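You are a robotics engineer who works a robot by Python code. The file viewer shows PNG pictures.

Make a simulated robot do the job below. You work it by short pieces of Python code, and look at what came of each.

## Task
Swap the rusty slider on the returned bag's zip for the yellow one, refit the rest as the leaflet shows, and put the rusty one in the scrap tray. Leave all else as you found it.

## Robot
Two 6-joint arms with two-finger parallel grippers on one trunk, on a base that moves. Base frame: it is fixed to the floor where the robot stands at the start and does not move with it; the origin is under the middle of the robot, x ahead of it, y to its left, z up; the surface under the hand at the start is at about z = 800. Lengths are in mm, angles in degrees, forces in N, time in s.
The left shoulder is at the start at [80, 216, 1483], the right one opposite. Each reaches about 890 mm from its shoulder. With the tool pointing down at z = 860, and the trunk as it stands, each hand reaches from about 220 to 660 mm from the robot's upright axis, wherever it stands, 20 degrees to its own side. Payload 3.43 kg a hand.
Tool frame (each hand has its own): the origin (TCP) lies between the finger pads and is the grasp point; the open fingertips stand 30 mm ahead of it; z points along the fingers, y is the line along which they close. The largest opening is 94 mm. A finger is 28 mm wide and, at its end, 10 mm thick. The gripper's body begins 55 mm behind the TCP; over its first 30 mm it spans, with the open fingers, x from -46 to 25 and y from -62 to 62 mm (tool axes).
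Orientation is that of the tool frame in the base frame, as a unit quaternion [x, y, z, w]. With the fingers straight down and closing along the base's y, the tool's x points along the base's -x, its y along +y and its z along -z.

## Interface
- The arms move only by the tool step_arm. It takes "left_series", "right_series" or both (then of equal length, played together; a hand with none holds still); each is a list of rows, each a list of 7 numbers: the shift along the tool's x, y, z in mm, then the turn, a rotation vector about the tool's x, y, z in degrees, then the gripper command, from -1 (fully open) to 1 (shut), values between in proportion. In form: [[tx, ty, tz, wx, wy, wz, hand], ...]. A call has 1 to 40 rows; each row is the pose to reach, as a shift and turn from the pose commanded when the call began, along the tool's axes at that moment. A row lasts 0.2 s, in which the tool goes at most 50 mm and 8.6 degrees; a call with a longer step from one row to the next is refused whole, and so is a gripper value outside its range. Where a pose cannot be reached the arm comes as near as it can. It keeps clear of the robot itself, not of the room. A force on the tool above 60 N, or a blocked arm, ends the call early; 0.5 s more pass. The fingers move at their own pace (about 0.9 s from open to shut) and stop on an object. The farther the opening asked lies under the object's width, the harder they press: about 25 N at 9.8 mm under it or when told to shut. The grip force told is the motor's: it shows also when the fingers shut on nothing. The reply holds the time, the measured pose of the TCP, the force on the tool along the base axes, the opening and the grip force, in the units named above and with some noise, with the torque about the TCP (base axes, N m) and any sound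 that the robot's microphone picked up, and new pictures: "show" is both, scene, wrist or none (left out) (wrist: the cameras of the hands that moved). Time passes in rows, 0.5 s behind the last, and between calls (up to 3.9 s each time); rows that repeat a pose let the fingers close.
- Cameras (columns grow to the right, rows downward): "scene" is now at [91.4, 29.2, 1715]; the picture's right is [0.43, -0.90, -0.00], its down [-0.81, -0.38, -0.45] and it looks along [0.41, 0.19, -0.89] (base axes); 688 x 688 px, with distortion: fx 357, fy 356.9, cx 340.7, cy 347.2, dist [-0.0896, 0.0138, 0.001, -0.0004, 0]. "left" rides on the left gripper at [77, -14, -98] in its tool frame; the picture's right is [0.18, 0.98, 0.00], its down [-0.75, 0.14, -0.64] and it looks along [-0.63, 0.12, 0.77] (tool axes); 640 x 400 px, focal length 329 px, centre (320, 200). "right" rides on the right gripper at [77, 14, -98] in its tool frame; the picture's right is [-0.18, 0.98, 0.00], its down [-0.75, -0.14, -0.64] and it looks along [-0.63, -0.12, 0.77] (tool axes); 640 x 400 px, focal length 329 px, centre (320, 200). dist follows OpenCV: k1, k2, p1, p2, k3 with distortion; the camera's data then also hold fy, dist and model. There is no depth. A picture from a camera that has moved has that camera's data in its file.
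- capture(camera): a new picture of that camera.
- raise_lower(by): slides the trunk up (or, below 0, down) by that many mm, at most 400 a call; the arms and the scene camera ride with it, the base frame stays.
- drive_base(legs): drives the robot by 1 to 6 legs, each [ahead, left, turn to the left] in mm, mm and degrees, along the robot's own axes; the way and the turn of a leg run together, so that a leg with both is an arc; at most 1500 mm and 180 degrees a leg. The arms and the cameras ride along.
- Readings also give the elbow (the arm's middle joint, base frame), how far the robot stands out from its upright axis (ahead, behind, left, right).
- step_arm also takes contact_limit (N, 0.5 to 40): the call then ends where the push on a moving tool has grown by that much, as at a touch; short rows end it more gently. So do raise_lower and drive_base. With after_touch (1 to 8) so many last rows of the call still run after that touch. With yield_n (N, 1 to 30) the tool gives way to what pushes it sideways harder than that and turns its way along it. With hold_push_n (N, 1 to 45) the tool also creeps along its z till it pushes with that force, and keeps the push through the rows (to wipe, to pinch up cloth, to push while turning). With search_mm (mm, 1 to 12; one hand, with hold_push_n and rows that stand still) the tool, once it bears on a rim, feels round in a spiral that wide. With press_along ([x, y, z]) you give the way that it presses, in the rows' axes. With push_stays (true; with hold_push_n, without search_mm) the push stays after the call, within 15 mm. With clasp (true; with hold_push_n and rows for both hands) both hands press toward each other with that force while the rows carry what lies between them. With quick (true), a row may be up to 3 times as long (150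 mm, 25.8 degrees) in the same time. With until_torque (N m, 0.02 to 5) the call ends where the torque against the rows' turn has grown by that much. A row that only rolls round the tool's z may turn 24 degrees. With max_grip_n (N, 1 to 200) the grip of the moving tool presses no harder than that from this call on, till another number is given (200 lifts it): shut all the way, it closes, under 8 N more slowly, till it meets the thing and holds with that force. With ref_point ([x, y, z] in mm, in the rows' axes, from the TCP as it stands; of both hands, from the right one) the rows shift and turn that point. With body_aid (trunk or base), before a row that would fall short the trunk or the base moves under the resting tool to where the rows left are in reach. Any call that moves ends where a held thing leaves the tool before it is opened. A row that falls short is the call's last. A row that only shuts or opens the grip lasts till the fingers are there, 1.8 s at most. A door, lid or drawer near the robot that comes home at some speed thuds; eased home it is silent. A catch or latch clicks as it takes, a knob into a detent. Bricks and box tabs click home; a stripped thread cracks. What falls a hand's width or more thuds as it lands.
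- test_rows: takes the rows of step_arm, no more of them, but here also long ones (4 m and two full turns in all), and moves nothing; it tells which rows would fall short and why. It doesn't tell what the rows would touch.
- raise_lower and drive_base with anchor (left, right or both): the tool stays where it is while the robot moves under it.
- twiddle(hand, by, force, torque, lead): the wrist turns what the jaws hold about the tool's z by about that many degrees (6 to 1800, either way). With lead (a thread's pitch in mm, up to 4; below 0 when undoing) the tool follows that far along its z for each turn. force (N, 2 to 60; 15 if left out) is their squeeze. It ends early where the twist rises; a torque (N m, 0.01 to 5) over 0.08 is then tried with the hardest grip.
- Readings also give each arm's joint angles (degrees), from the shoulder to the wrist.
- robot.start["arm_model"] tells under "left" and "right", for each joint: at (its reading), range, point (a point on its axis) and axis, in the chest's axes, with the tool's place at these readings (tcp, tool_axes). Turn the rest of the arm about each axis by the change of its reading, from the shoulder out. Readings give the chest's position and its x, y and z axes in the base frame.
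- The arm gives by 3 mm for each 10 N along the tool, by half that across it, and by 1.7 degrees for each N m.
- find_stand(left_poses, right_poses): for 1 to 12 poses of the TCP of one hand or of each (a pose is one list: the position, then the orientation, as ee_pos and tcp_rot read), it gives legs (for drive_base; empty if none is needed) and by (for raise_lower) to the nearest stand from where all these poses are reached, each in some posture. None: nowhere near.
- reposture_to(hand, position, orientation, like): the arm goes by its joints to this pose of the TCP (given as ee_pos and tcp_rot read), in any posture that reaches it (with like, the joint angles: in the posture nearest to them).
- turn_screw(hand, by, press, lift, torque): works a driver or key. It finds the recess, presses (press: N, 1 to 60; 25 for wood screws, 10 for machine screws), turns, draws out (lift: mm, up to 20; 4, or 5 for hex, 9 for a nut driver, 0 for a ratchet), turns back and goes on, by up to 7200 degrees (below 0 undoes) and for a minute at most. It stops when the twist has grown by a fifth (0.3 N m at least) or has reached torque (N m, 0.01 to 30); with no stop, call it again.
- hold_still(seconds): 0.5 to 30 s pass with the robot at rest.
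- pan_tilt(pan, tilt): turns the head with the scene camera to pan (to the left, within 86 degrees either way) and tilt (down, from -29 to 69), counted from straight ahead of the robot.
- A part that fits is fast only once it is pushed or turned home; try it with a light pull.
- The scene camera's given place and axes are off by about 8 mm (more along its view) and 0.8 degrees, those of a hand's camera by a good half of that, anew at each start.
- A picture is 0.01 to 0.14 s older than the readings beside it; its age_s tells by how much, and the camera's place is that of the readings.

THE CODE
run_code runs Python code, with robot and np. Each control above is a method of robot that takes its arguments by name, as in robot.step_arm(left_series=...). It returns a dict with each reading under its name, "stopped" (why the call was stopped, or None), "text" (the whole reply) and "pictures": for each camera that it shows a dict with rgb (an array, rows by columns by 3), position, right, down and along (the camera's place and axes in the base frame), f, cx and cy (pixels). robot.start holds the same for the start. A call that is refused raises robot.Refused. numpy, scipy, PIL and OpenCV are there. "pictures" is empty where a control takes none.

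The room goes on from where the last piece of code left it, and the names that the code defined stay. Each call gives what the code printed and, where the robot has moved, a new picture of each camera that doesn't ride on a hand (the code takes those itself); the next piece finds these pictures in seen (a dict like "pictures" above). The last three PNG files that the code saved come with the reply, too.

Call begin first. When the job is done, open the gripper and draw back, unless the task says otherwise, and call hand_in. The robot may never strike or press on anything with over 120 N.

Request:
begin()

```text
The code runs in /workdir/runs/start0.
clock: 0.0
left_ee_pos: [683.0, 216.0, 1153.9]
left_tcp_rot: [0.0, 1.0, 0.0, 0.0]
left_force: [0.4, -0.4, -0.1]
left_wrist_torque: [0.0, 0.0, -0.01]
left_opening: 94.2
left_gripper_force: 0.1
left_joint angles: [0.0, 48.4, 0.0, 64.6, 0.0, -113.0, 0.0]
left_elbow: [375.2, 216.5, 1271.6]
right_ee_pos: [529.0, 99.5, 1108.6]
right_tcp_rot: [0.0, 1.0, 0.001, 0.0]
right_force: [-0.3, 0.1, 0.8]
right_wrist_torque: [-0.03, 0.02, 0.02]
right_opening: 94.2
right_gripper_force: 0.2
right_joint angles: [-35.1, 36.4, 0.0, 78.6, 0.0, -115.0, 35.0]
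right_elbow: [279.8, -72.7, 1212.1]
trunk travel left (down, up): [-814.0, 26.0]
robot x, y, heading: [1.5, -1.0, 0.1]
stands out: [729.0, 332.0, 305.0, 313.0]
chest position: [0.2, 0.6, 1482.5]
chest axes: [[1.0, 0.0, -0.0003], [0.0, 1.0, -0.0001], [0.0003, 0.0001, 1.0]]
head pan, tilt: [25.5, 63.3]
at 0 s; pictures: scene
```

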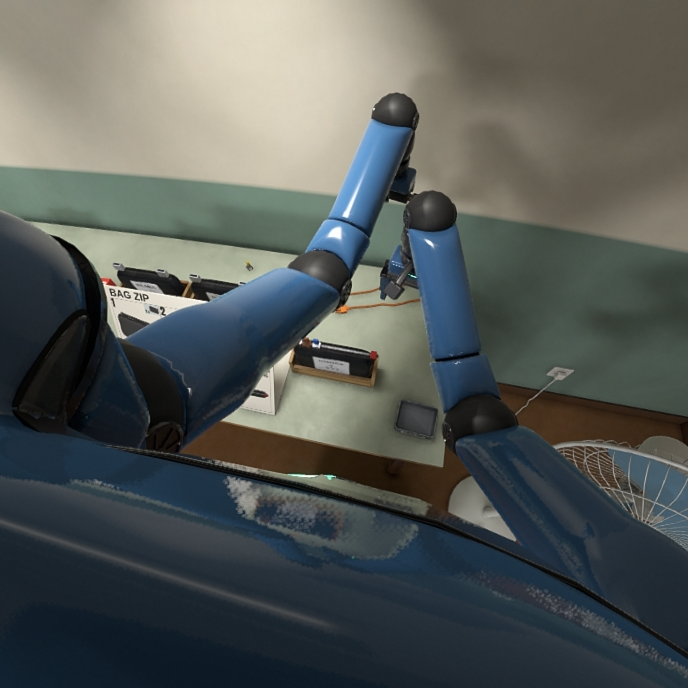

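```python
from PIL import Image
import json
print(robot.start.keys())
print(robot.start['arm_model'])
def save(p,name,scale=1,crop=None):
    im=Image.fromarray(p['rgb'])
    if crop: im=im.crop(crop)
    if scale!=1: im=im.resize((int(im.width*scale),int(im.height*scale)),Image.LANCZOS)
    im.save(name)
for c in ['left','right']:
    r=robot.capture(camera=c)
    p=r['pictures'][c]
    print({k:v for k,v in p.items() if k!='rgb'})
    save(p,c+'.png',2)
print(r['text'])
save(robot.start['pictures']['scene'],'s.png',3,(60,200,480,490))
```

```text
dict_keys(['stopped', 'text', 'clock', 'left_ee_pos', 'left_tcp_rot', 'left_force', 'left_wrist_torque', 'left_opening', 'left_gripper_force', 'left_joint angles', 'left_elbow', 'right_ee_pos', 'right_tcp_rot', 'right_force', 'right_wrist_torque', 'right_opening', 'right_gripper_force', 'right_joint angles', 'right_elbow', 'trunk travel left (down, up)', 'robot x, y, heading', 'stands out', 'chest position', 'chest axes', 'head pan, tilt', 'pictures', 'arm_model'])
{'left': {'at': [0.0, 48.35, 0.0, 64.61, 0.0, -112.96, -0.01], 'range': [[-107.0, 107.0], [-66.0, 124.0], [0.0, 0.0], [2.0, 147.0], [-164.0, 164.0], [-115.0, 115.0], [-172.0, 172.0]], 'point': [[79.5, 215.5, 102.1], [79.5, 215.5, 0.3], [160.8, 215.5, -72.0], [375.0, 215.6, -212.8], [483.0, 215.6, -207.3], [681.8, 215.6, -123.0], [681.9, 215.6, -193.0]], 'axis': [[-0.0003, -0.0001, 1.0], [0.0, -1.0, -0.0001], [0.0, 0.0, 0.0], [0.0, -1.0, -0.0001], [-0.9207, 0.0, -0.3904], [0.0001, -1.0, -0.0001], [-0.0004, -0.0001, 1.0]], 'slides': [False, False, False, False, False, False, False], 'tcp': [681.9, 215.6, -328.0], 'tool_axes': [[-1.0, 0.0002, -0.0004], [0.0002, 1.0, 0.0001], [0.0004, 0.0001, -1.0]]}, 'right': {'at': [-35.05, 36.36, 0.0, 78.64, 0.0, -115.0, 35.05], 'range':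 [[-107.0, 107.0], [-66.0, 124.0], [0.0, 0.0], [2.0, 147.0], [-164.0, 164.0], [-115.0, 115.0], [-172.0, 172.0]], 'point': [[79.5, -215.7, 102.1], [79.5, -215.7, 0.2], [132.3, -178.7, -87.3], [279.9, -75.2, -269.6], [368.1, -13.3, -260.2], [528.3, 99.1, -168.8], [528.3, 99.1, -238.8]], 'axis': [[0.0003, 0.0001, -1.0], [0.5743, -0.8186, 0.0001], [0.0, 0.0, 0.0], [0.5743, -0.8186, 0.0001], [0.7418, 0.5204, 0.423], [0.5743, -0.8187, 0.0002], [0.0004, 0.0, -1.0]], 'slides': [False, False, False, False, False, False, False], 'tcp': [528.4, 99.1, -373.8], 'tool_axes': [[-1.0, 0.0, -0.0004], [0.0, 1.0, 0.0], [0.0004, 0.0, -1.0]]}}
{'position': array([ 604.6,  200.9, 1250.5]), 'right': array([-1.847e-01,  9.828e-01, -5.000e-04]), 'down': array([0.7541, 0.142 , 0.6413]), 'along': array([ 0.6303,  0.1181, -0.7672]), 'f': 328.6, 'cx': 320.0, 'cy': 200.0, 'age_s': 0.041}
{'position': array([ 454.5,  113.1, 1205.1]), 'right': array([1.843e-01, 9.829e-01, 6.000e-04]), 'down': array([ 0.7533, -0.1417,  0.6421]), 'along': array([ 0.6313, -0.1179, -0.7665]), 'f': 328.6, 'cx': 320.0, 'cy': 200.0, 'age_s': 0.041}
taken
at 0 s; pictures: left.png, right.png, s.png
```

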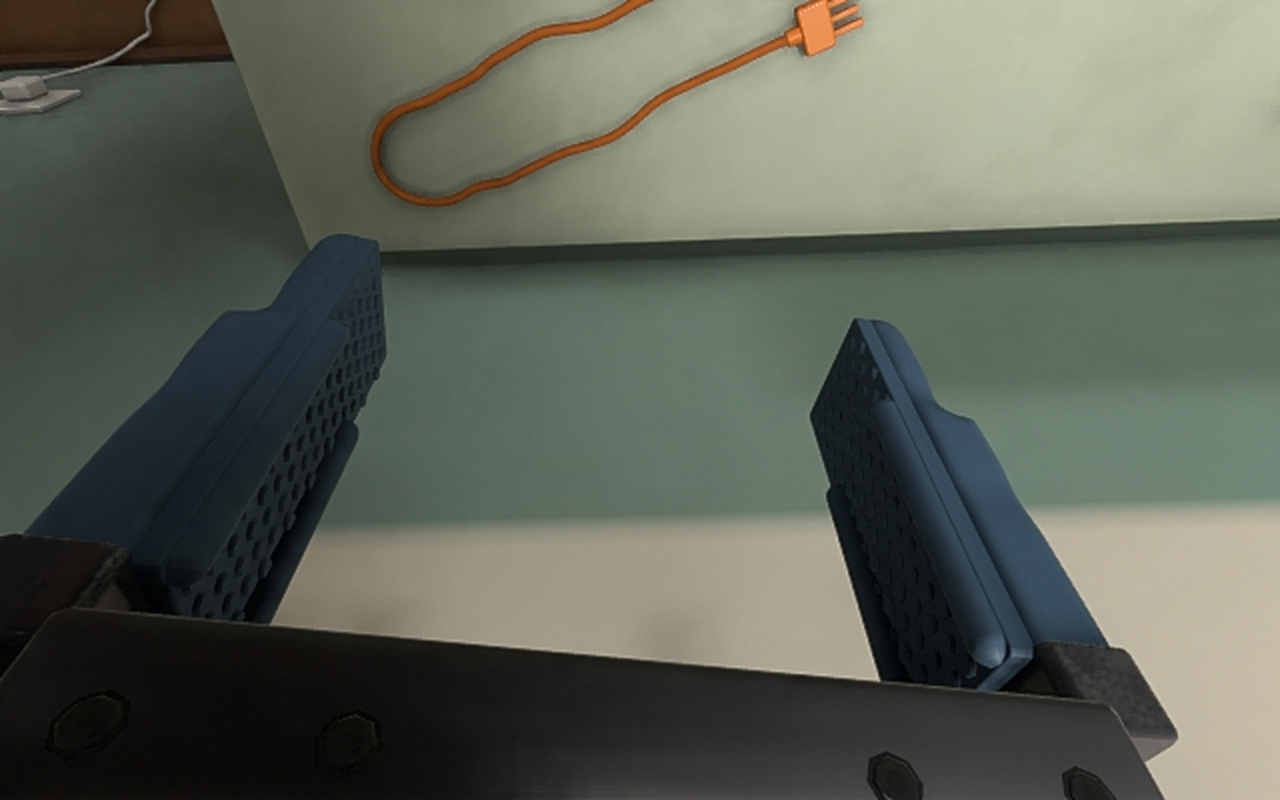

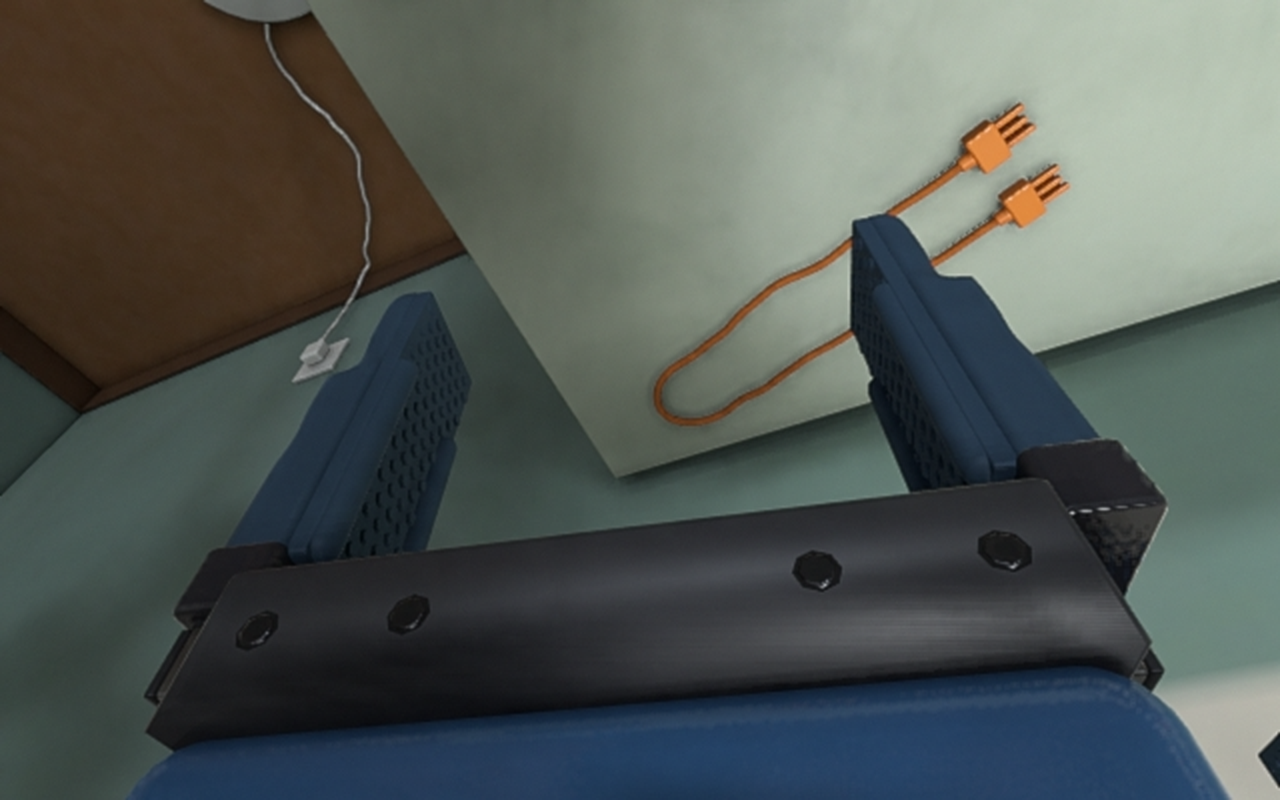

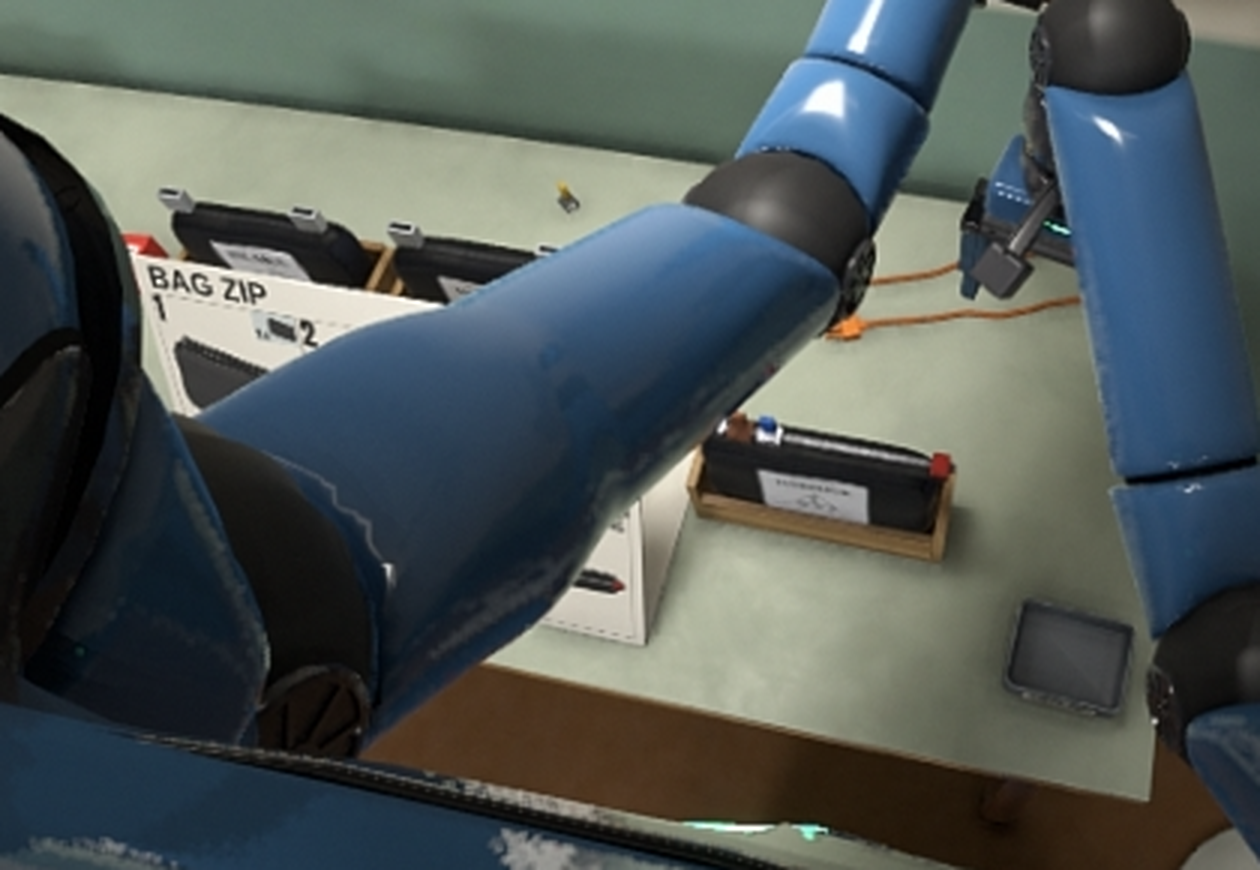

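```python
import cv2
from scipy.spatial.transform import Rotation as Rot, Slerp
S={'last':robot.start}
def ray(p,u,v):
    if 'dist' in p and p['dist'] is not None:
        K=np.array([[p['f'],0,p['cx']],[0,p.get('fy',p['f']),p['cy']],[0,0,1.]])
        x,y=cv2.undistortPoints(np.array([[[u,v]]],float),K,np.array(p['dist'],float))[0,0]
    else:
        x=(u-p['cx'])/p['f']; y=(v-p['cy'])/p['f']
    d=np.array(p['along'])+x*np.array(p['right'])+y*np.array(p['down'])
    return np.array(p['position'],float),d/np.linalg.norm(d)
def onz(p,u,v,z):
    o,d=ray(p,u,v); return o+d*(z-o[2])/d[2]
def proj(p,X):
    X=np.array(X,float)-p['position']
    c=np.array([X@p['right'],X@p['down'],X@p['along']])
    if 'dist' in p and p['dist'] is not None:
        K=np.array([[p['f'],0,p['cx']],[0,p.get('fy',p['f']),p['cy']],[0,0,1.]])
        return cv2.projectPoints(c[None],np.zeros(3),np.zeros(3),K,np.array(p['dist'],float))[0][0,0]
    return np.array([p['cx']+p['f']*c[0]/c[2],p['cy']+p['f']*c[1]/c[2]])
def tri(obs):
    A=np.zeros((3,3));b=np.zeros(3)
    for p,u,v in obs:
        o,d=ray(p,u,v);M=np.eye(3)-np.outer(d,d);A+=M;b+=M@o
    X=np.linalg.solve(A,b)
    return X,[np.round(proj(p,X)-[u,v],1) for p,u,v in obs]
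np.set_printoptions(precision=2,suppress=True,linewidth=160)
p=robot.start['pictures']['scene']
print({k:v for k,v in p.items() if k!='rgb'})
for n,(u,v,z) in dict(tableFR=(443,466,800),tableF=(230,423,800),tray=(417,419,800),rackFR=(374,387,800),rackFL=(291,372,800),red=(373,355,880),rust=(306,342,880),yellow=(249,266,805),leafR=(275,414,800),leafTL=(105,285,1000),plug=(342,310,800),back=(230,249,800)).items():
    print(n,onz(p,u,v,z))
```

```text
{'position': array([  91.4,   29.2, 1715. ]), 'right': array([ 0.43, -0.9 , -0.  ]), 'down': array([-0.81, -0.38, -0.45]), 'along': array([ 0.41,  0.19, -0.89]), 'f': 357.0, 'cx': 340.7, 'cy': 347.2, 'fy': 356.9, 'dist': array([-0.09,  0.01,  0.  , -0.  ,  0.  ]), 'model': 'radial', 'age_s': 0.025}
tableFR [ 317.18 -145.75  800.  ]
tableF [181.02 393.33 800.  ]
tray [402.43 -44.15 800.  ]
rackFR [436.07  93.29 800.  ]
rackFL [377.47 318.62 800.  ]
red [485.79 124.65 880.  ]
rust [444.61 299.21 880.  ]
yellow [643.17 623.77 805.  ]
leafR [254.09 298.67 800.  ]
leafTL [ 316.78  809.11 1000.  ]
plug [622.09 278.05 800.  ]
back [681.57 726.66 800.  ]
at 0 s; pictures: none, as the robot has not moved
```

```python
ims=[]
for pan,tilt in [(80,50),(-80,50),(50,55)]:
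    r=robot.pan_tilt(pan=pan,tilt=tilt)
    save(r['pictures']['scene'],f'pan{pan}.png',1.3)
print(r['text'])
```

```text
clock: 7.0
left_ee_pos: [682.9, 216.0, 1153.9]
left_tcp_rot: [0.0, 1.0, 0.0, 0.0]
left_force: [-0.1, -0.2, 0.0]
left_wrist_torque: [0.03, 0.0, 0.0]
left_opening: 94.2
left_gripper_force: 0.1
left_joint angles: [0.0, 48.4, 0.0, 64.6, 0.0, -113.0, 0.0]
left_elbow: [375.2, 216.5, 1271.6]
right_ee_pos: [529.0, 99.5, 1108.6]
right_tcp_rot: [0.0, 1.0, 0.001, 0.0]
right_force: [-0.3, 0.1, 0.6]
right_wrist_torque: [0.02, -0.01, 0.01]
right_opening: 94.2
right_gripper_force: 0.0
right_joint angles: [-35.1, 36.4, 0.0, 78.6, 0.0, -115.0, 35.0]
right_elbow: [279.8, -72.7, 1212.1]
trunk travel left (down, up): [-814.0, 26.0]
robot x, y, heading: [1.5, -1.0, 0.1]
stands out: [729.0, 332.0, 305.0, 313.0]
chest position: [0.2, 0.6, 1482.5]
chest axes: [[1.0, 0.0, -0.0003], [0.0, 1.0, -0.0001], [0.0003, 0.0001, 1.0]]
head pan, tilt: [50.0, 55.0]
at 7 s; pictures: scene, pan80.png, pan-80.png, pan50.png
```

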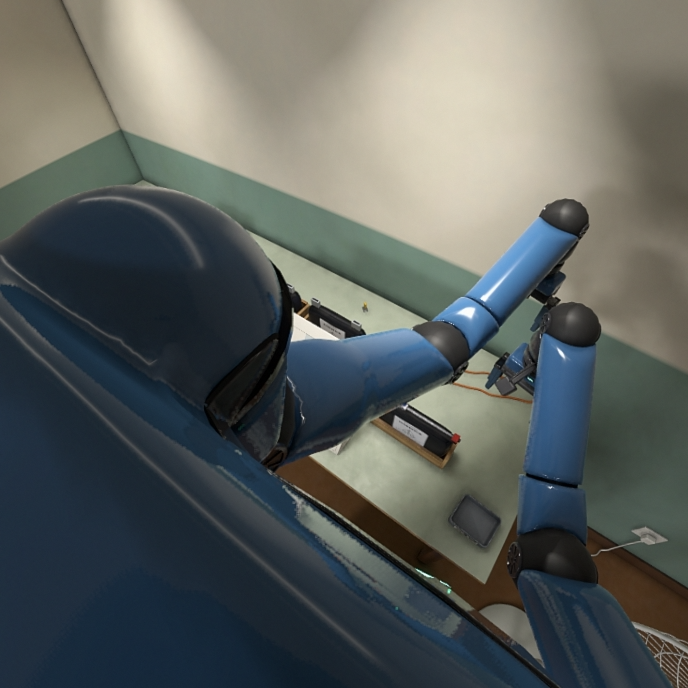

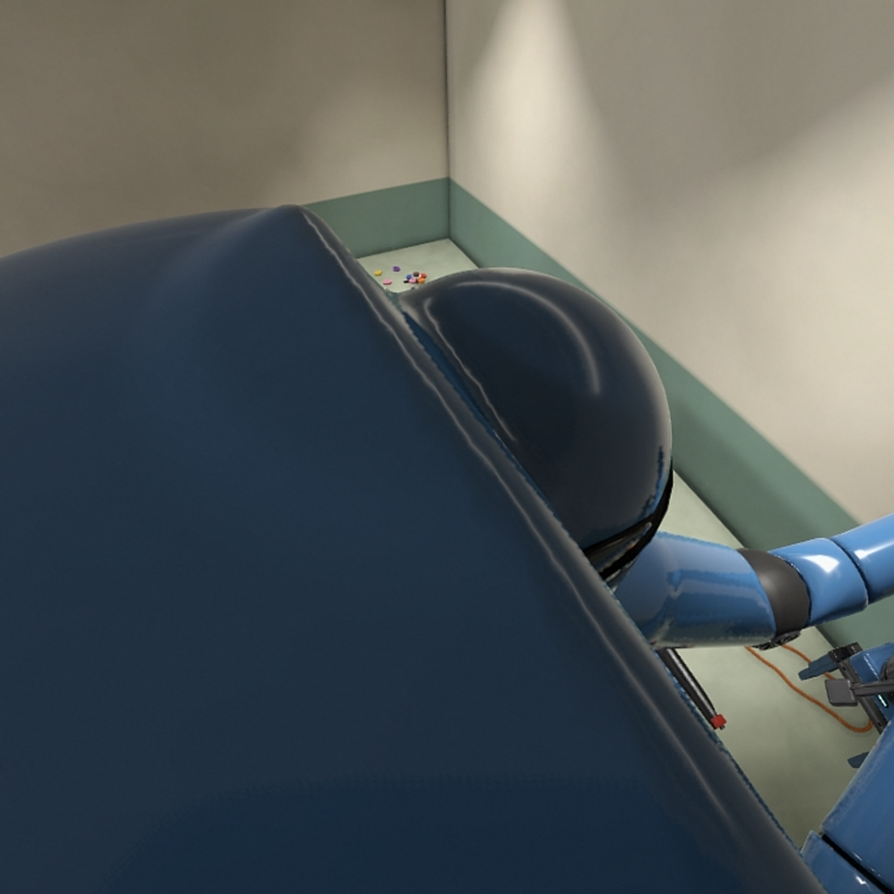

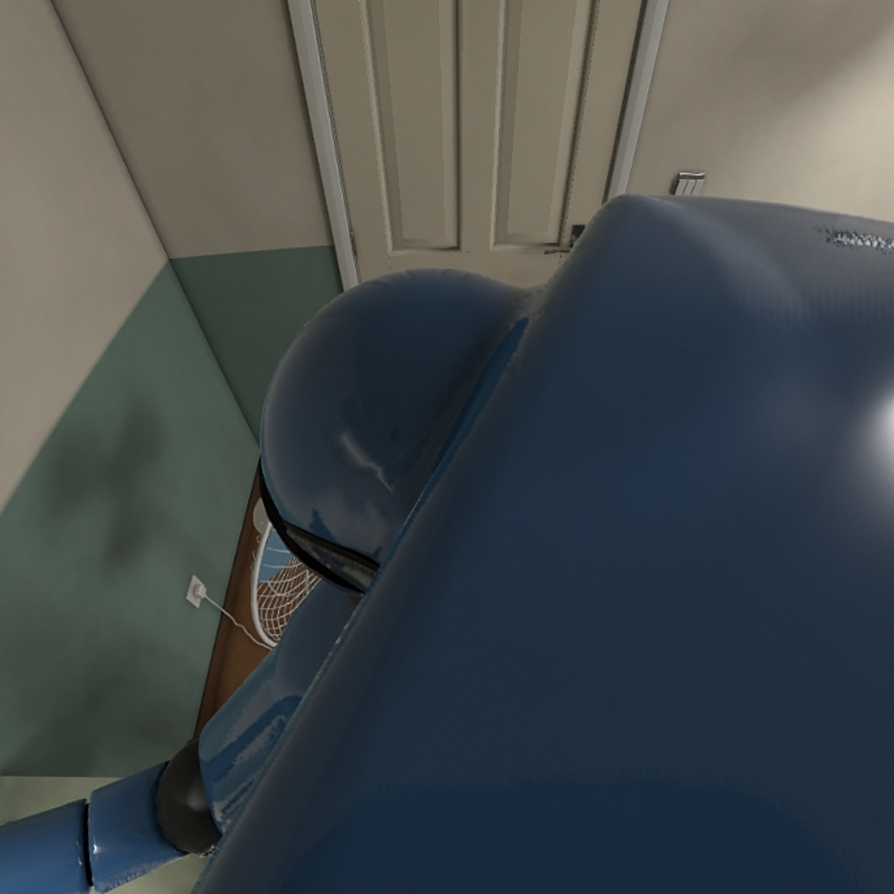

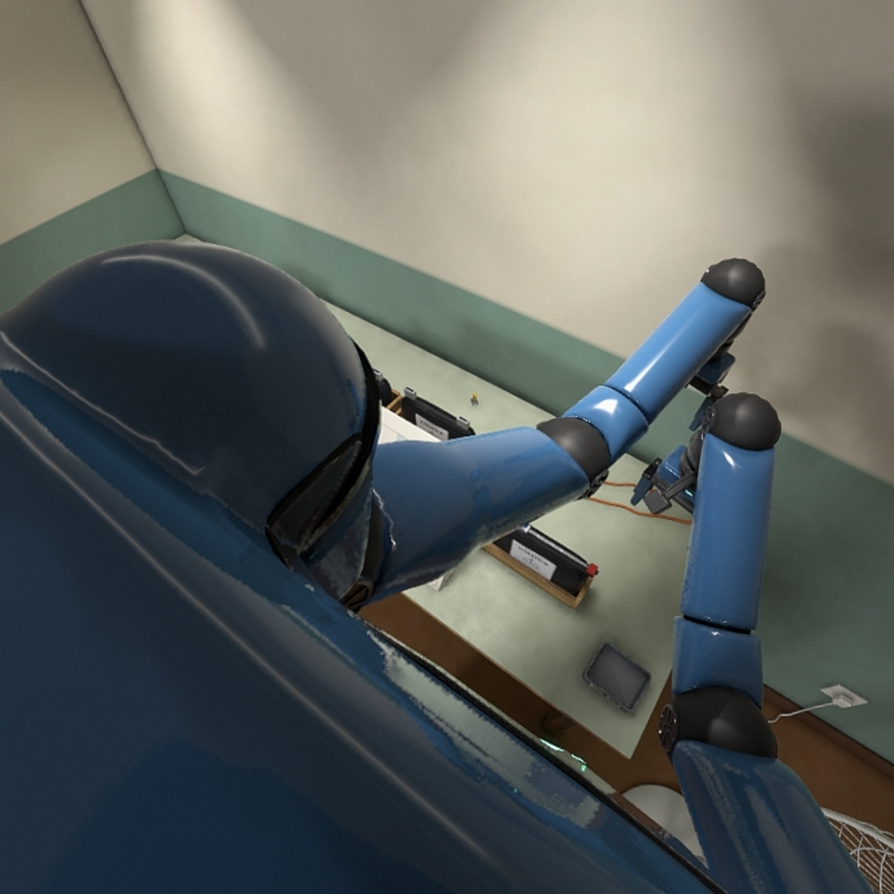

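```python
def upd(r):
    if 'left_ee_pos' in r: S['last']=r
    return r
upd(r)
def pose(h):
    r=S['last']; return np.array(r[h+'_ee_pos'],float),Rot.from_quat(r[h+'_tcp_rot'])
G={'left':-1.0,'right':-1.0}
def gv(op): return float(np.clip(1-2*op/94.,-1,1))
RD=Rot.from_quat([0,1,0,0])
def down(yaw,pitch=0,roll=0):
    # yaw about base z; pitch>0 tilts the fingers forward (away from camera side); roll about tool x
    return Rot.from_euler('z',yaw,degrees=True)*RD*Rot.from_euler('y',-pitch,degrees=True)*Rot.from_euler('x',roll,degrees=True)
def mkrows(h,wps,step=40,astep=7,g=None):
    p0,R0=pose(h); rows=[]; pp,Rp=p0,R0
    g=G[h] if g is None else g
    for p,R in wps:
        p=np.array(p,float); R=Rp if R is None else R
        dv=(Rp.inv()*R).as_rotvec()
        n=max(1,int(np.ceil(max(np.linalg.norm(p-pp)/step,np.degrees(np.linalg.norm(dv))/astep))))
        for i in range(1,n+1):
            q=pp+(p-pp)*i/n; Rq=Rp*Rot.from_rotvec(dv*i/n)
            rows.append([*map(float,R0.inv().apply(q-p0)),*map(float,(R0.inv()*Rq).as_rotvec(degrees=True)),g])
        pp,Rp=p,R
    return rows
def brief(r,h):
    print(h,'t',r['clock'],'pos',np.array(r[h+'_ee_pos']),'F',r[h+'_force'],'T',r[h+'_wrist_torque'],'op',r[h+'_opening'],'gf',r[h+'_gripper_force'],'stop',r['stopped'])
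    for l in r['text'].split('\n'):
        if not any(l.startswith(k) for k in ['clock','left_','right_','trunk travel','robot x','stands out','chest','head pan']): print('  >',l)
def test(h,p,R):
    rows=mkrows(h,[(p,R)]); r=robot.test_rows(**{h+'_series':rows}); print(r['text']); return r
def move(h,p,R=None,step=40,astep=7,quiet=False,**kw):
    rows=mkrows(h,[(p,R)],step,astep)
    assert len(rows)<=40,len(rows)
    r=upd(robot.step_arm(**{h+'_series':rows},**kw))
    if not quiet or r['stopped']: brief(r,h)
    return r
def cap(c,name=None,scale=2,rot=True,crop=None):
    p=robot.capture(camera=c)['pictures'][c]
    if name:
        im=Image.fromarray(p['rgb'])
        if crop: im=im.crop(crop)
        if rot and c!='scene': im=im.rotate(180)
        im.resize((int(im.width*scale),int(im.height*scale)),Image.LANCZOS).save(name)
    return p
print(down(0,20).apply([0,0,1]))
test('left',[683,216,1200],down(0))
test('left',[200,560,1200],down(14))
test('left',[200,560,1200],down(50))
print(robot.find_stand(left_poses=[[150,500,1100,*down(14,15).as_quat()]])['text'])
```

```text
[ 0.34  0.   -0.94]
left hand would fall short: row 1, 2 (row 1: joint 5 at its end (1 is at the shoulder); short by 5.0 mm and 0.0 degrees; no clear posture reaches the last pose from here; it does with the tool turned by [11.0, -11.0, 0.0] degrees about the base axes; with body_aid the robot looks for a place from which the rows are in reach)
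left hand would fall short: row 1, 2, 3, 4, 5, 6, 7, 8, 9, 10, 11, 12, 13, 14, 15 (row 1: joint 5 at its end (1 is at the shoulder); short by 24.0 mm and 1.0 degrees; no clear posture reaches the last pose from here; with body_aid the robot looks for a place from which the rows are in reach)
left hand would fall short: row 1, 2, 3, 4, 5, 6, 7, 8, 9, 10, 11, 12, 13, 14, 15 (row 1: joint 5 at its end (1 is at the shoulder); short by 24.0 mm and 2.0 degrees; no clear posture reaches the last pose from here; with body_aid the robot looks for a place from which the rows are in reach)
legs: [[-150.0, 150.0, 0.0]]
by: 0.0
at 7 s; pictures: scene
```

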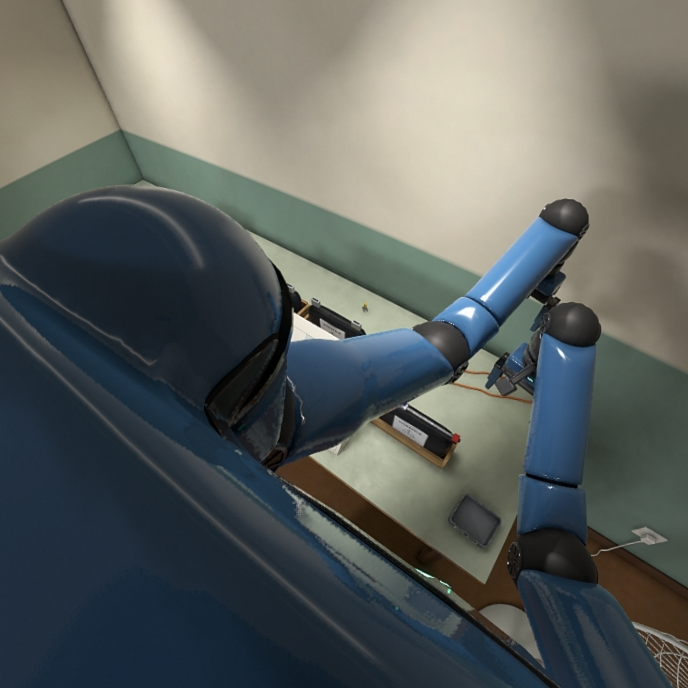

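```python
from scipy.optimize import least_squares
AM=robot.start['arm_model']
def fk_chest(h,q):
    m=AM[h]; T=np.eye(4); pts=[]
    for i in range(7):
        a=np.array(m['axis'][i]); pt=np.array(m['point'][i])
        pts.append((T@np.r_[pt,1])[:3])
        if np.linalg.norm(a)<.5: continue
        R=Rot.from_rotvec(a/np.linalg.norm(a)*np.radians(q[i]-m['at'][i])).as_matrix()
        E=np.eye(4);E[:3,:3]=R;E[:3,3]=pt-R@pt; T=T@E
    p=(T@np.r_[m['tcp'],1])[:3]; R=T[:3,:3]@np.array(m['tool_axes']).T
    return p,Rot.from_matrix(R),np.array(pts)
def chest():
    r=S['last']; return np.array(r['chest position']),Rot.from_matrix(np.array(r['chest axes']).T)
def fk(h,q,ch=None):
    c,Rc=ch or chest(); p,R,pts=fk_chest(h,q); return c+Rc.apply(p),Rc*R,c+Rc.apply(pts)
def ik(h,p,R,q0=None,ch=None):
    q0=np.array(S['last'][h+'_joint angles'] if q0 is None else q0,float)
    idx=[0,1,3,4,5,6]; rg=np.array(AM[h]['range'])[idx]
    def f(x):
        q=np.zeros(7);q[idx]=x; pp,RR,_=fk(h,q,ch)
        return np.r_[pp-p,(RR.inv()*R).as_rotvec()*300]
    s=least_squares(f,np.clip(q0[idx],rg[:,0]+.01,rg[:,1]-.01),bounds=(rg[:,0],rg[:,1]))
    q=np.zeros(7);q[idx]=s.x
    return q,round(float(np.linalg.norm(s.fun)),1)
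print(fk('left',S['last']['left_joint angles'])[0],fk('right',S['last']['right_joint angles'])[0])
for pan,tilt in [(86,15),(-86,15)]:
    r=upd(robot.pan_tilt(pan=pan,tilt=tilt))
    save(r['pictures']['scene'],f'pan{pan}.png',1)
r=upd(robot.pan_tilt(pan=0,tilt=55))
```

```text
[ 682.12  216.17 1154.75] [ 528.37  100.16 1108.7 ]
at 13 s; pictures: scene, pan86.png, pan-86.png
```

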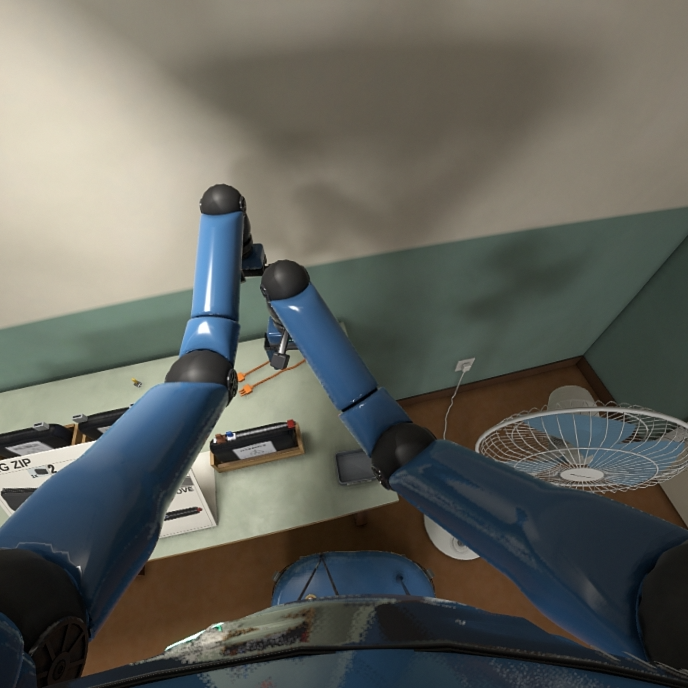

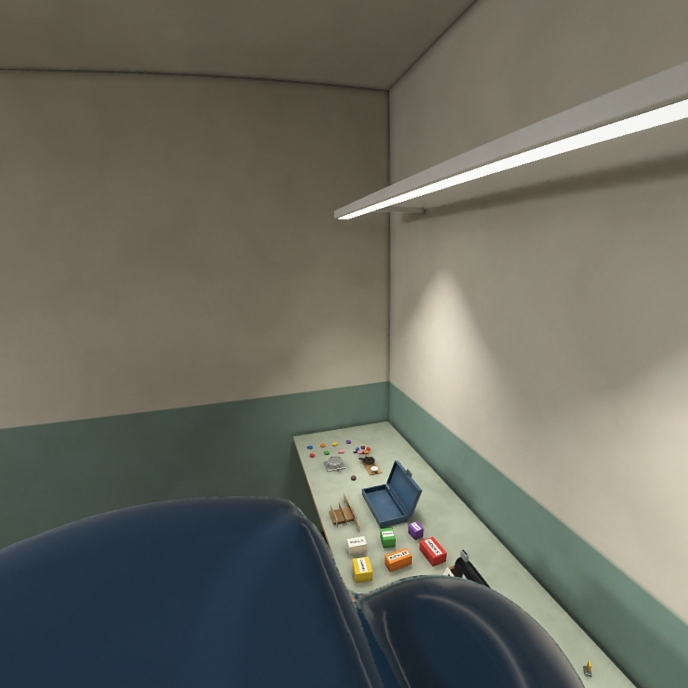

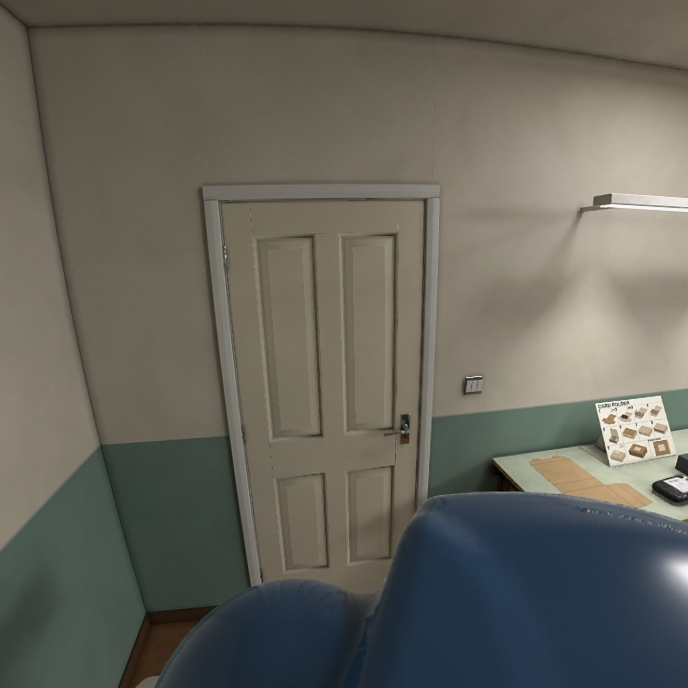

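```python
P0=seen['scene']
r=upd(robot.drive_base(legs=[[-300,0,0]],contact_limit=10))
print(r['text'])
P1=r['pictures']['scene']
save(P1,'s.png',3,(0,200,400,480))
```

```text
clock: 20.0
left_ee_pos: [376.0, 217.4, 1154.9]
left_tcp_rot: [-0.001, 1.0, 0.0, 0.0]
left_force: [0.0, -0.1, -0.5]
left_wrist_torque: [-0.01, -0.02, 0.0]
left_opening: 94.2
left_gripper_force: 0.1
left_joint angles: [0.0, 48.4, 0.0, 64.6, 0.0, -113.0, 0.0]
left_elbow: [73.1, 215.3, 1272.1]
right_ee_pos: [222.3, 101.4, 1107.8]
right_tcp_rot: [-0.001, 1.0, 0.001, 0.0]
right_force: [0.0, -0.6, 0.1]
right_wrist_torque: [-0.02, -0.04, -0.01]
right_opening: 94.2
right_gripper_force: 0.0
right_joint angles: [-35.1, 36.4, 0.0, 78.6, 0.0, -115.0, 35.1]
right_elbow: [-26.6, -75.6, 1213.8]
trunk travel left (down, up): [-814.0, 26.0]
robot x, y, heading: [-308.6, 0.4, 0.2]
stands out: [728.0, 364.0, 305.0, 313.0]
chest position: [-306.6, 1.8, 1481.5]
chest axes: [[1.0, 0.0017, 0.0003], [-0.0017, 1.0, -0.0001], [-0.0003, 0.0001, 1.0]]
head pan, tilt: [-0.1, 54.9]
at 20 s; pictures: scene, s.png
```

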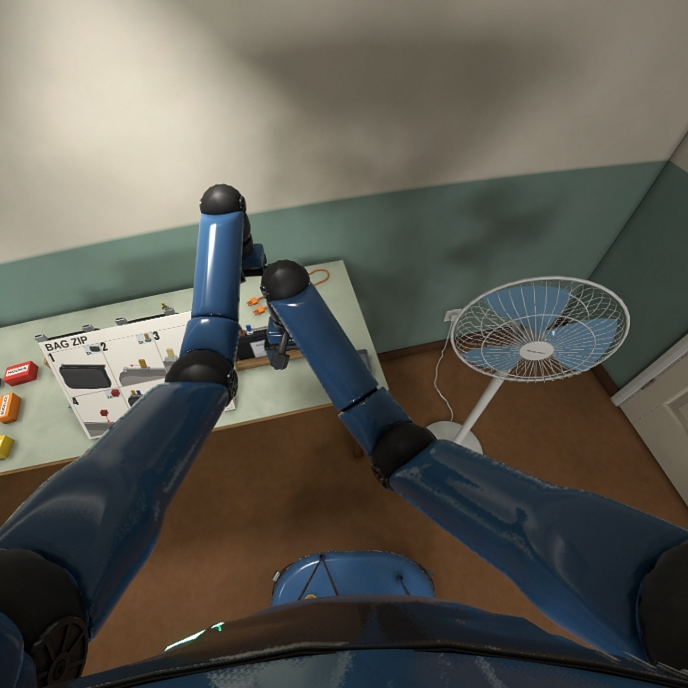

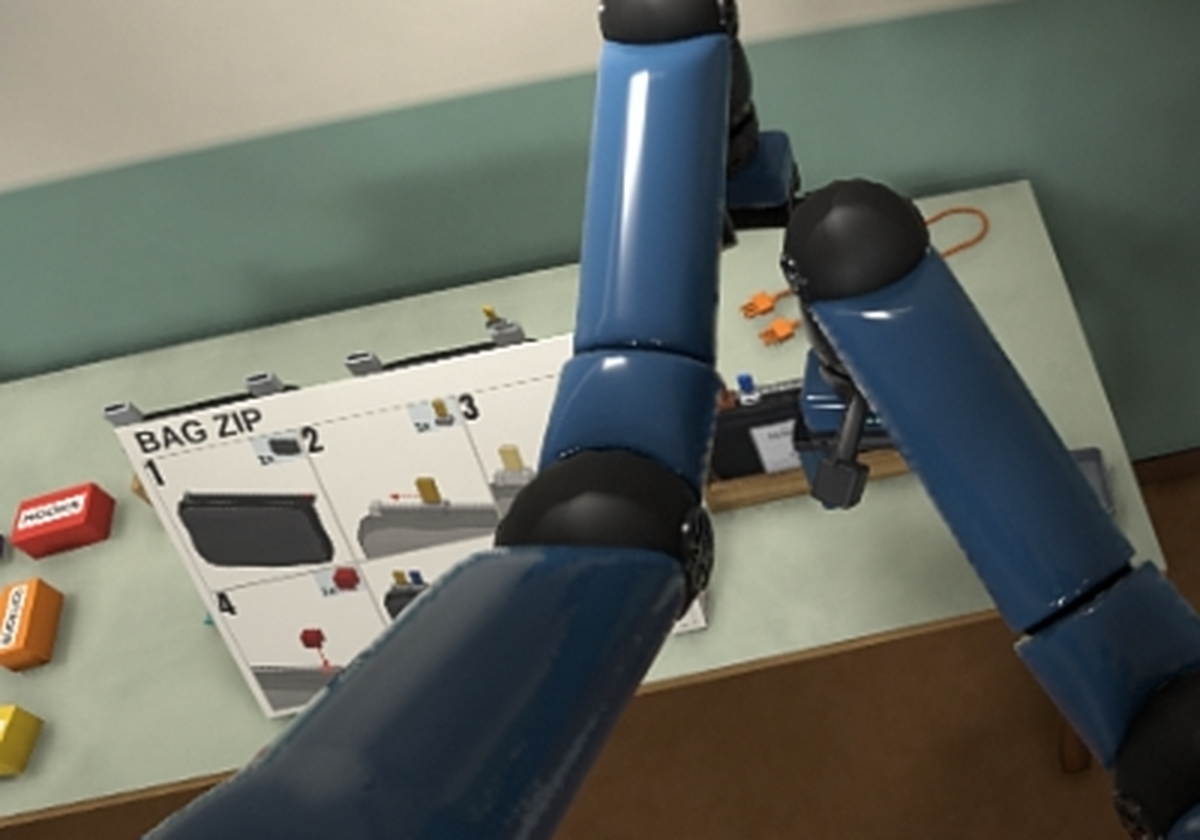

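```python
Ps=robot.start['pictures']['scene']
print('leaf TL',tri([(Ps,104.7,285),(P1,38.7,342.7)]))
print('yellow',tri([(Ps,248,262.5),(P1,163,304)]))
print('blue',tri([(Ps,316,341),(P1,248.3,327.3)]))
print('leaf BL',onz(P1,90,439,800),'BR',onz(P1,235,409,800))
print('table',onz(P1,343,260,800),onz(P1,389,389,800),onz(P1,0,473,800))
TH=14.2
nv=np.array([np.cos(np.radians(TH)),np.sin(np.radians(TH)),0]); tv=np.array([-nv[1],nv[0],0])
def W(n,t,z): return n*nv+t*tv+np.array([0,0,z])
def NT(X): X=np.array(X); return np.array([X@nv,X@tv,X[2]])
for n,t,z,pi in [(200,440,1080,30),(230,440,1100,20),(250,440,1050,40),(220,440,1150,30)]:
    print(ik('left',W(n,t,z),down(TH,pi)))
```

```text
leaf TL (array([ 307.79,  779.39, 1027.08]), [array([0.3, 0.2]), array([-0.3, -0.1])])
yellow (array([690.71, 671.96, 745.  ]), [array([0.6, 0.4]), array([-0.6, -0.2])])
blue (array([444.95, 268.77, 911.11]), [array([-0.4, -0.2]), array([0.4, 0. ])])
leaf BL [138.38 702.02 800.  ] BR [236.81 301.4  800.  ]
table [862.65  -8.63 800.  ] [ 302.17 -141.61  800.  ] [ 32.69 931.62 800.  ]
(array([ 47.34,  -1.37,   0.  , 123.77,  15.99, -96.4 , -27.76]), 0.0)
(array([  42.04,    9.24,    0.  ,  117.96,    9.74, -109.15,  -23.27]), 0.0)
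(array([ 45.39,  -1.64,   0.  , 114.37,  19.95, -77.87, -29.34]), 0.0)
(array([  45.45,    7.49,    0.  ,  127.93,   15.9 , -108.52,  -22.66]), 0.0)
at 20 s; pictures: none, as the robot has not moved
```

```python
r=move('left',W(320,280,1160),down(TH,20))
r=move('left',W(200,440,1100),down(TH,30))
A1=cap('left','left.png')
```

```text
left t 20.8 pos [ 355.5  235.9 1155.6] F [-0.3, 0.6, 0.2] T [0.0, 0.0, -0.02] op 94.2 gf 0.0 stop None
  > left hand out of reach, approached as far as the arm can: row 1 (row 1: joint 5 at its end (1 is at the shoulder); short by 10.0 mm and 1.0 degrees)
  > left joints allow a turn about the tool's z of: [170.0, -170.0]
left t 22.1 pos [ 348.1  245.6 1152.7] F [0.7, 0.1, -0.1] T [0.01, -0.02, 0.0] op 94.2 gf 0.1 stop None
  > left hand out of reach, approached as far as the arm can: row 1 (row 1: joint 5 at its end (1 is at the shoulder); short by 26.0 mm and 2.0 degrees)
  > left joints allow a turn about the tool's z of: [170.0, -170.0]
at 22 s; pictures: scene, left.png
```

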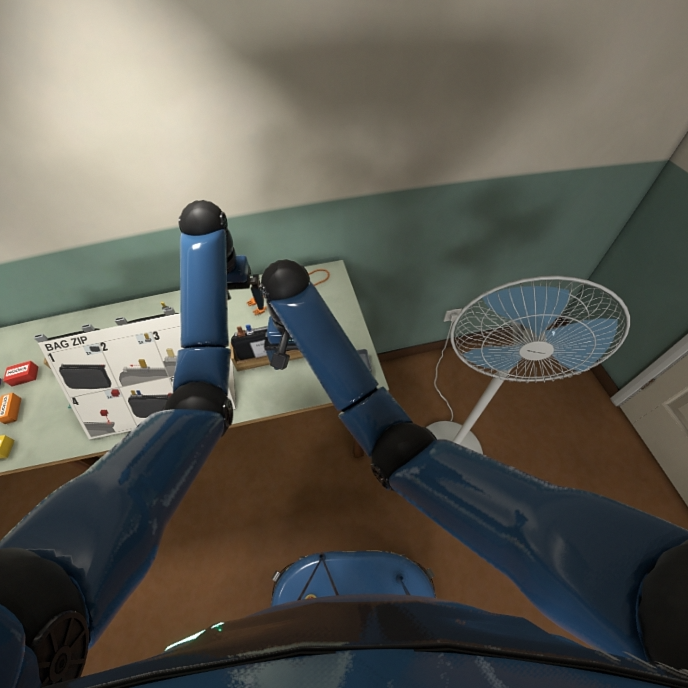

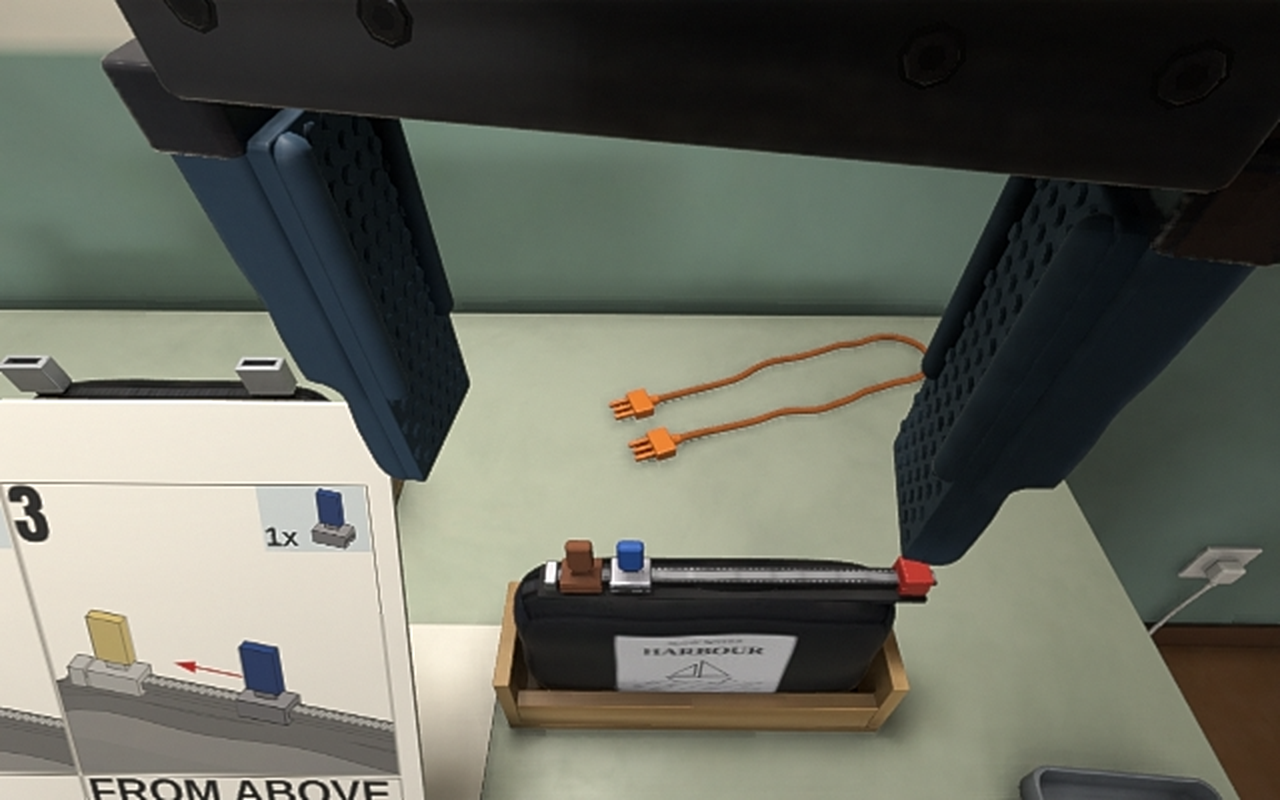

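```python
def chk(h,wps,verbose=True):
    p0,R0=pose(h); rows=mkrows(h,wps); q=None; worst=0; Q=[]
    for w in rows:
        q,e=ik(h,p0+R0.apply(w[:3]),R0*Rot.from_rotvec(w[3:6],degrees=True),q); worst=max(worst,e);Q.append(q)
    if verbose: print('rows',len(rows),'worst',worst,'qend',q,'min',np.min(Q,0),'max',np.max(Q,0))
    return worst
def path(h,wps,step=40,astep=7,quiet=False,**kw):
    rows=mkrows(h,wps,step,astep); assert len(rows)<=40,len(rows)
    r=upd(robot.step_arm(**{h+'_series':rows},**kw))
    if not quiet or r['stopped']: brief(r,h)
    return r
wps=[(pose('left')[0]+[20,0,0],down(5,25)),(W(300,300,1160),down(TH,30)),(W(200,440,1100),down(TH,30))]
if chk('left',wps)<1:
    path('left',wps)
    A2=cap('left','left.png')
```

```text
rows 13 worst 0 qend [  47.73    0.3     0.    125.79   16.31 -100.01  -27.05] min [   2.46    0.3     0.     83.65   -1.05 -110.2   -27.05] max [ 47.73  37.85   0.   126.62  16.31 -98.4    2.05]
left t 25.2 pos [  85.7  474.3 1098.3] F [0.1, 0.4, 0.0] T [0.0, -0.01, -0.02] op 94.2 gf 0.0 stop None
  > left joints allow a turn about the tool's z of: [140.0, -200.0]
at 25 s; pictures: scene, left.png
```

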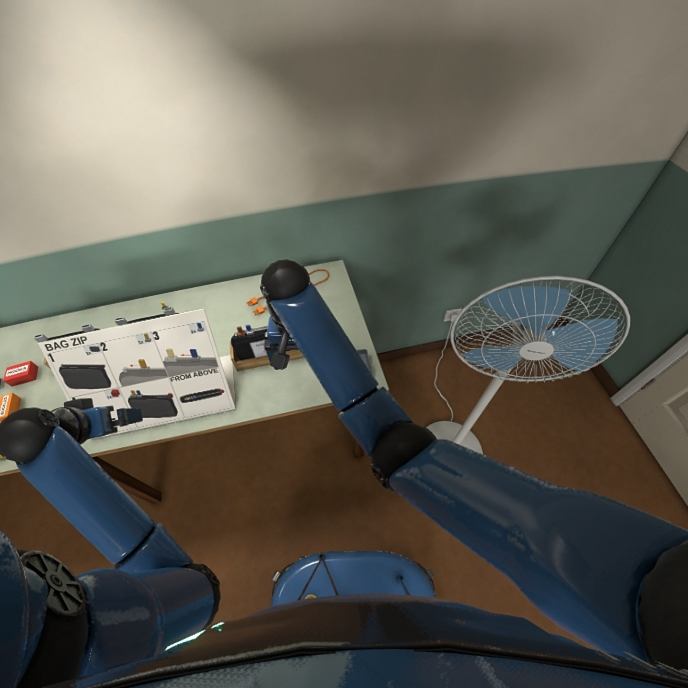

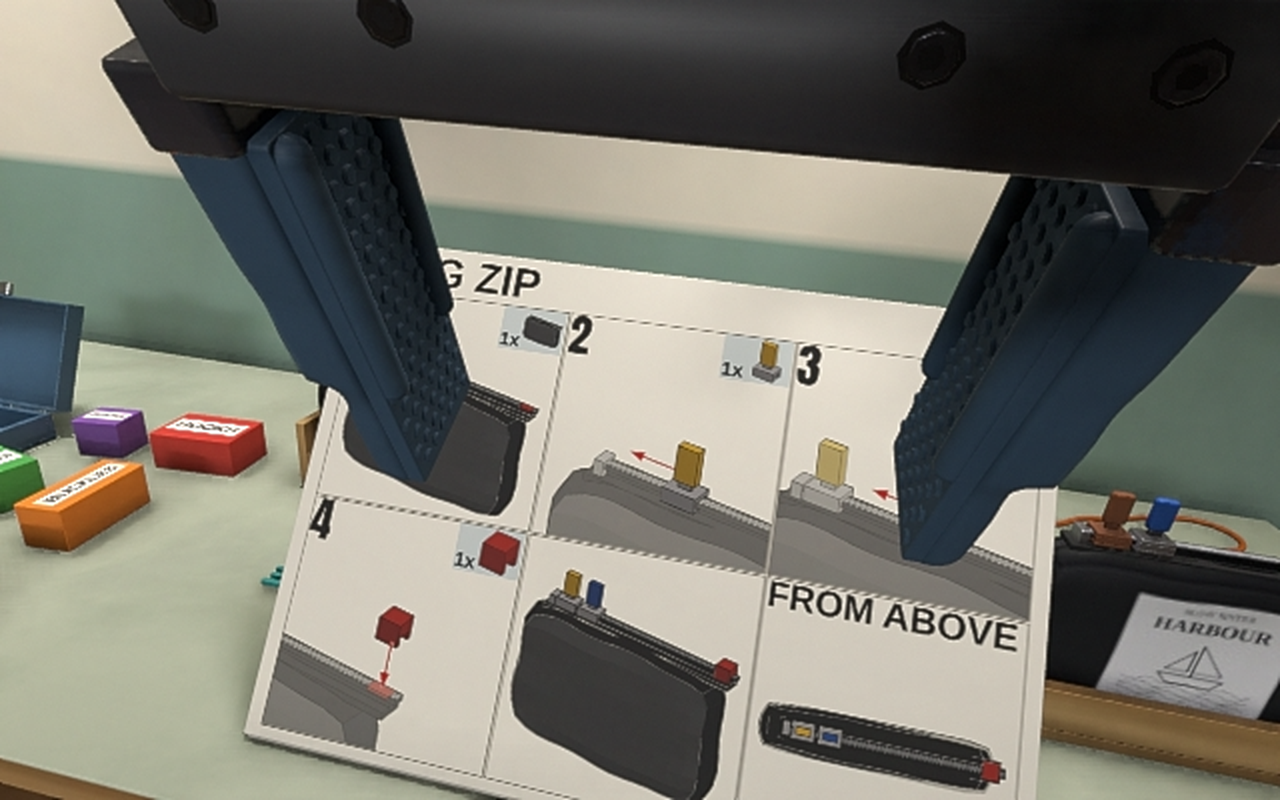

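```python
CAM={'left':dict(p=np.array([77,-14,-98.]),r=np.array([.1847,.9828,0]),d=np.array([-.7541,.142,-.6413]),a=np.array([-.6303,.1181,.7672])),
     'right':dict(p=np.array([77,14,-98.]),r=np.array([-.1843,.9829,0]),d=np.array([-.7533,-.1417,-.6421]),a=np.array([-.6313,-.1179,.7665]))}
def lookpose(h,X,R,dist,u=320,v=110):
    c=CAM[h]; d=c['a']+(u-320)/328.6*c['r']+(v-200)/328.6*c['d']; d/=np.linalg.norm(d)
    return np.array(X)-R.apply(c['p']+d*dist)
print(tri([(A1,(1280-397)/2*0+ (1280-90)/2,(800-778)/2),(A2,(1280-768)/2,(800-582)/2)]))
R=down(TH-8,15)
ims=[]
for name,(n,t,z) in dict(p1=(430,590,955),p2=(430,445,955),p3=(430,300,955),p6=(346,300,850),p5=(346,445,850),p4=(346,590,850)).items():
    p=lookpose('left',W(n,t,z),R,225)
    print(name,NT(p),ik('left',p,R))
```

```text
(array([289.38, 469.16, 930.14]), [array([0.1, 0.1]), array([-0., -0.])])
p1 [ 387.91  592.69 1054.12] (array([ 47.94,  45.48,   0.  ,  50.66,   9.99, -84.93, -41.74]), 0.0)
p2 [ 387.91  447.69 1054.12] (array([ 34.98,  31.82,   0.  ,  75.27,   7.21, -93.85, -27.56]), 0.0)
p3 [ 387.91  302.69 1054.12] (array([ 19.39,  26.3 ,   0.  ,  84.47,   3.44, -96.14, -12.48]), 0.0)
p6 [303.91 302.69 949.12] (array([ 20.44,  10.24,   0.  ,  89.01,   3.7 , -84.72, -14.21]), 0.0)
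p5 [303.91 447.69 949.12] (array([ 38.72,  16.73,   0.  ,  80.08,   8.07, -84.15, -32.55]), 0.0)
p4 [303.91 592.69 949.12] (array([ 52.95,  31.28,   0.  ,  57.26,  11.13, -78.38, -48.12]), 0.0)
at 25 s; pictures: none, as the robot has not moved
```

```python
LP={}
for name,(n,t,z) in dict(p1=(425,590,955),p2=(425,445,955),p3=(425,300,955),p6=(340,300,855),p5=(340,445,855),p4=(340,590,855)).items():
    p=lookpose('left',W(n,t,z),R,225)
    move('left',p,R,quiet=True)
    LP[name]=cap('left')
def mosaic(ps,name,crop=(130,0,510,260),scale=1.8,cols=2):
    ims=[Image.fromarray(p['rgb']).crop(crop).rotate(180) for p in ps]
    w,h=int(ims[0].width*scale),int(ims[0].height*scale)
    M=Image.new('RGB',(w*cols,h*((len(ims)+cols-1)//cols)))
    for i,im in enumerate(ims): M.paste(im.resize((w,h),Image.LANCZOS),((i%cols)*w,(i//cols)*h))
    M.save(name)
mosaic([LP['p1'],LP['p2']],'a.png',scale=2.4)
mosaic([LP['p3'],LP['p4']],'b.png',scale=2.4)
mosaic([LP['p5'],LP['p6']],'c.png',scale=2.4)
```

```text
at 35 s; pictures: scene, a.png, b.png, c.png
```

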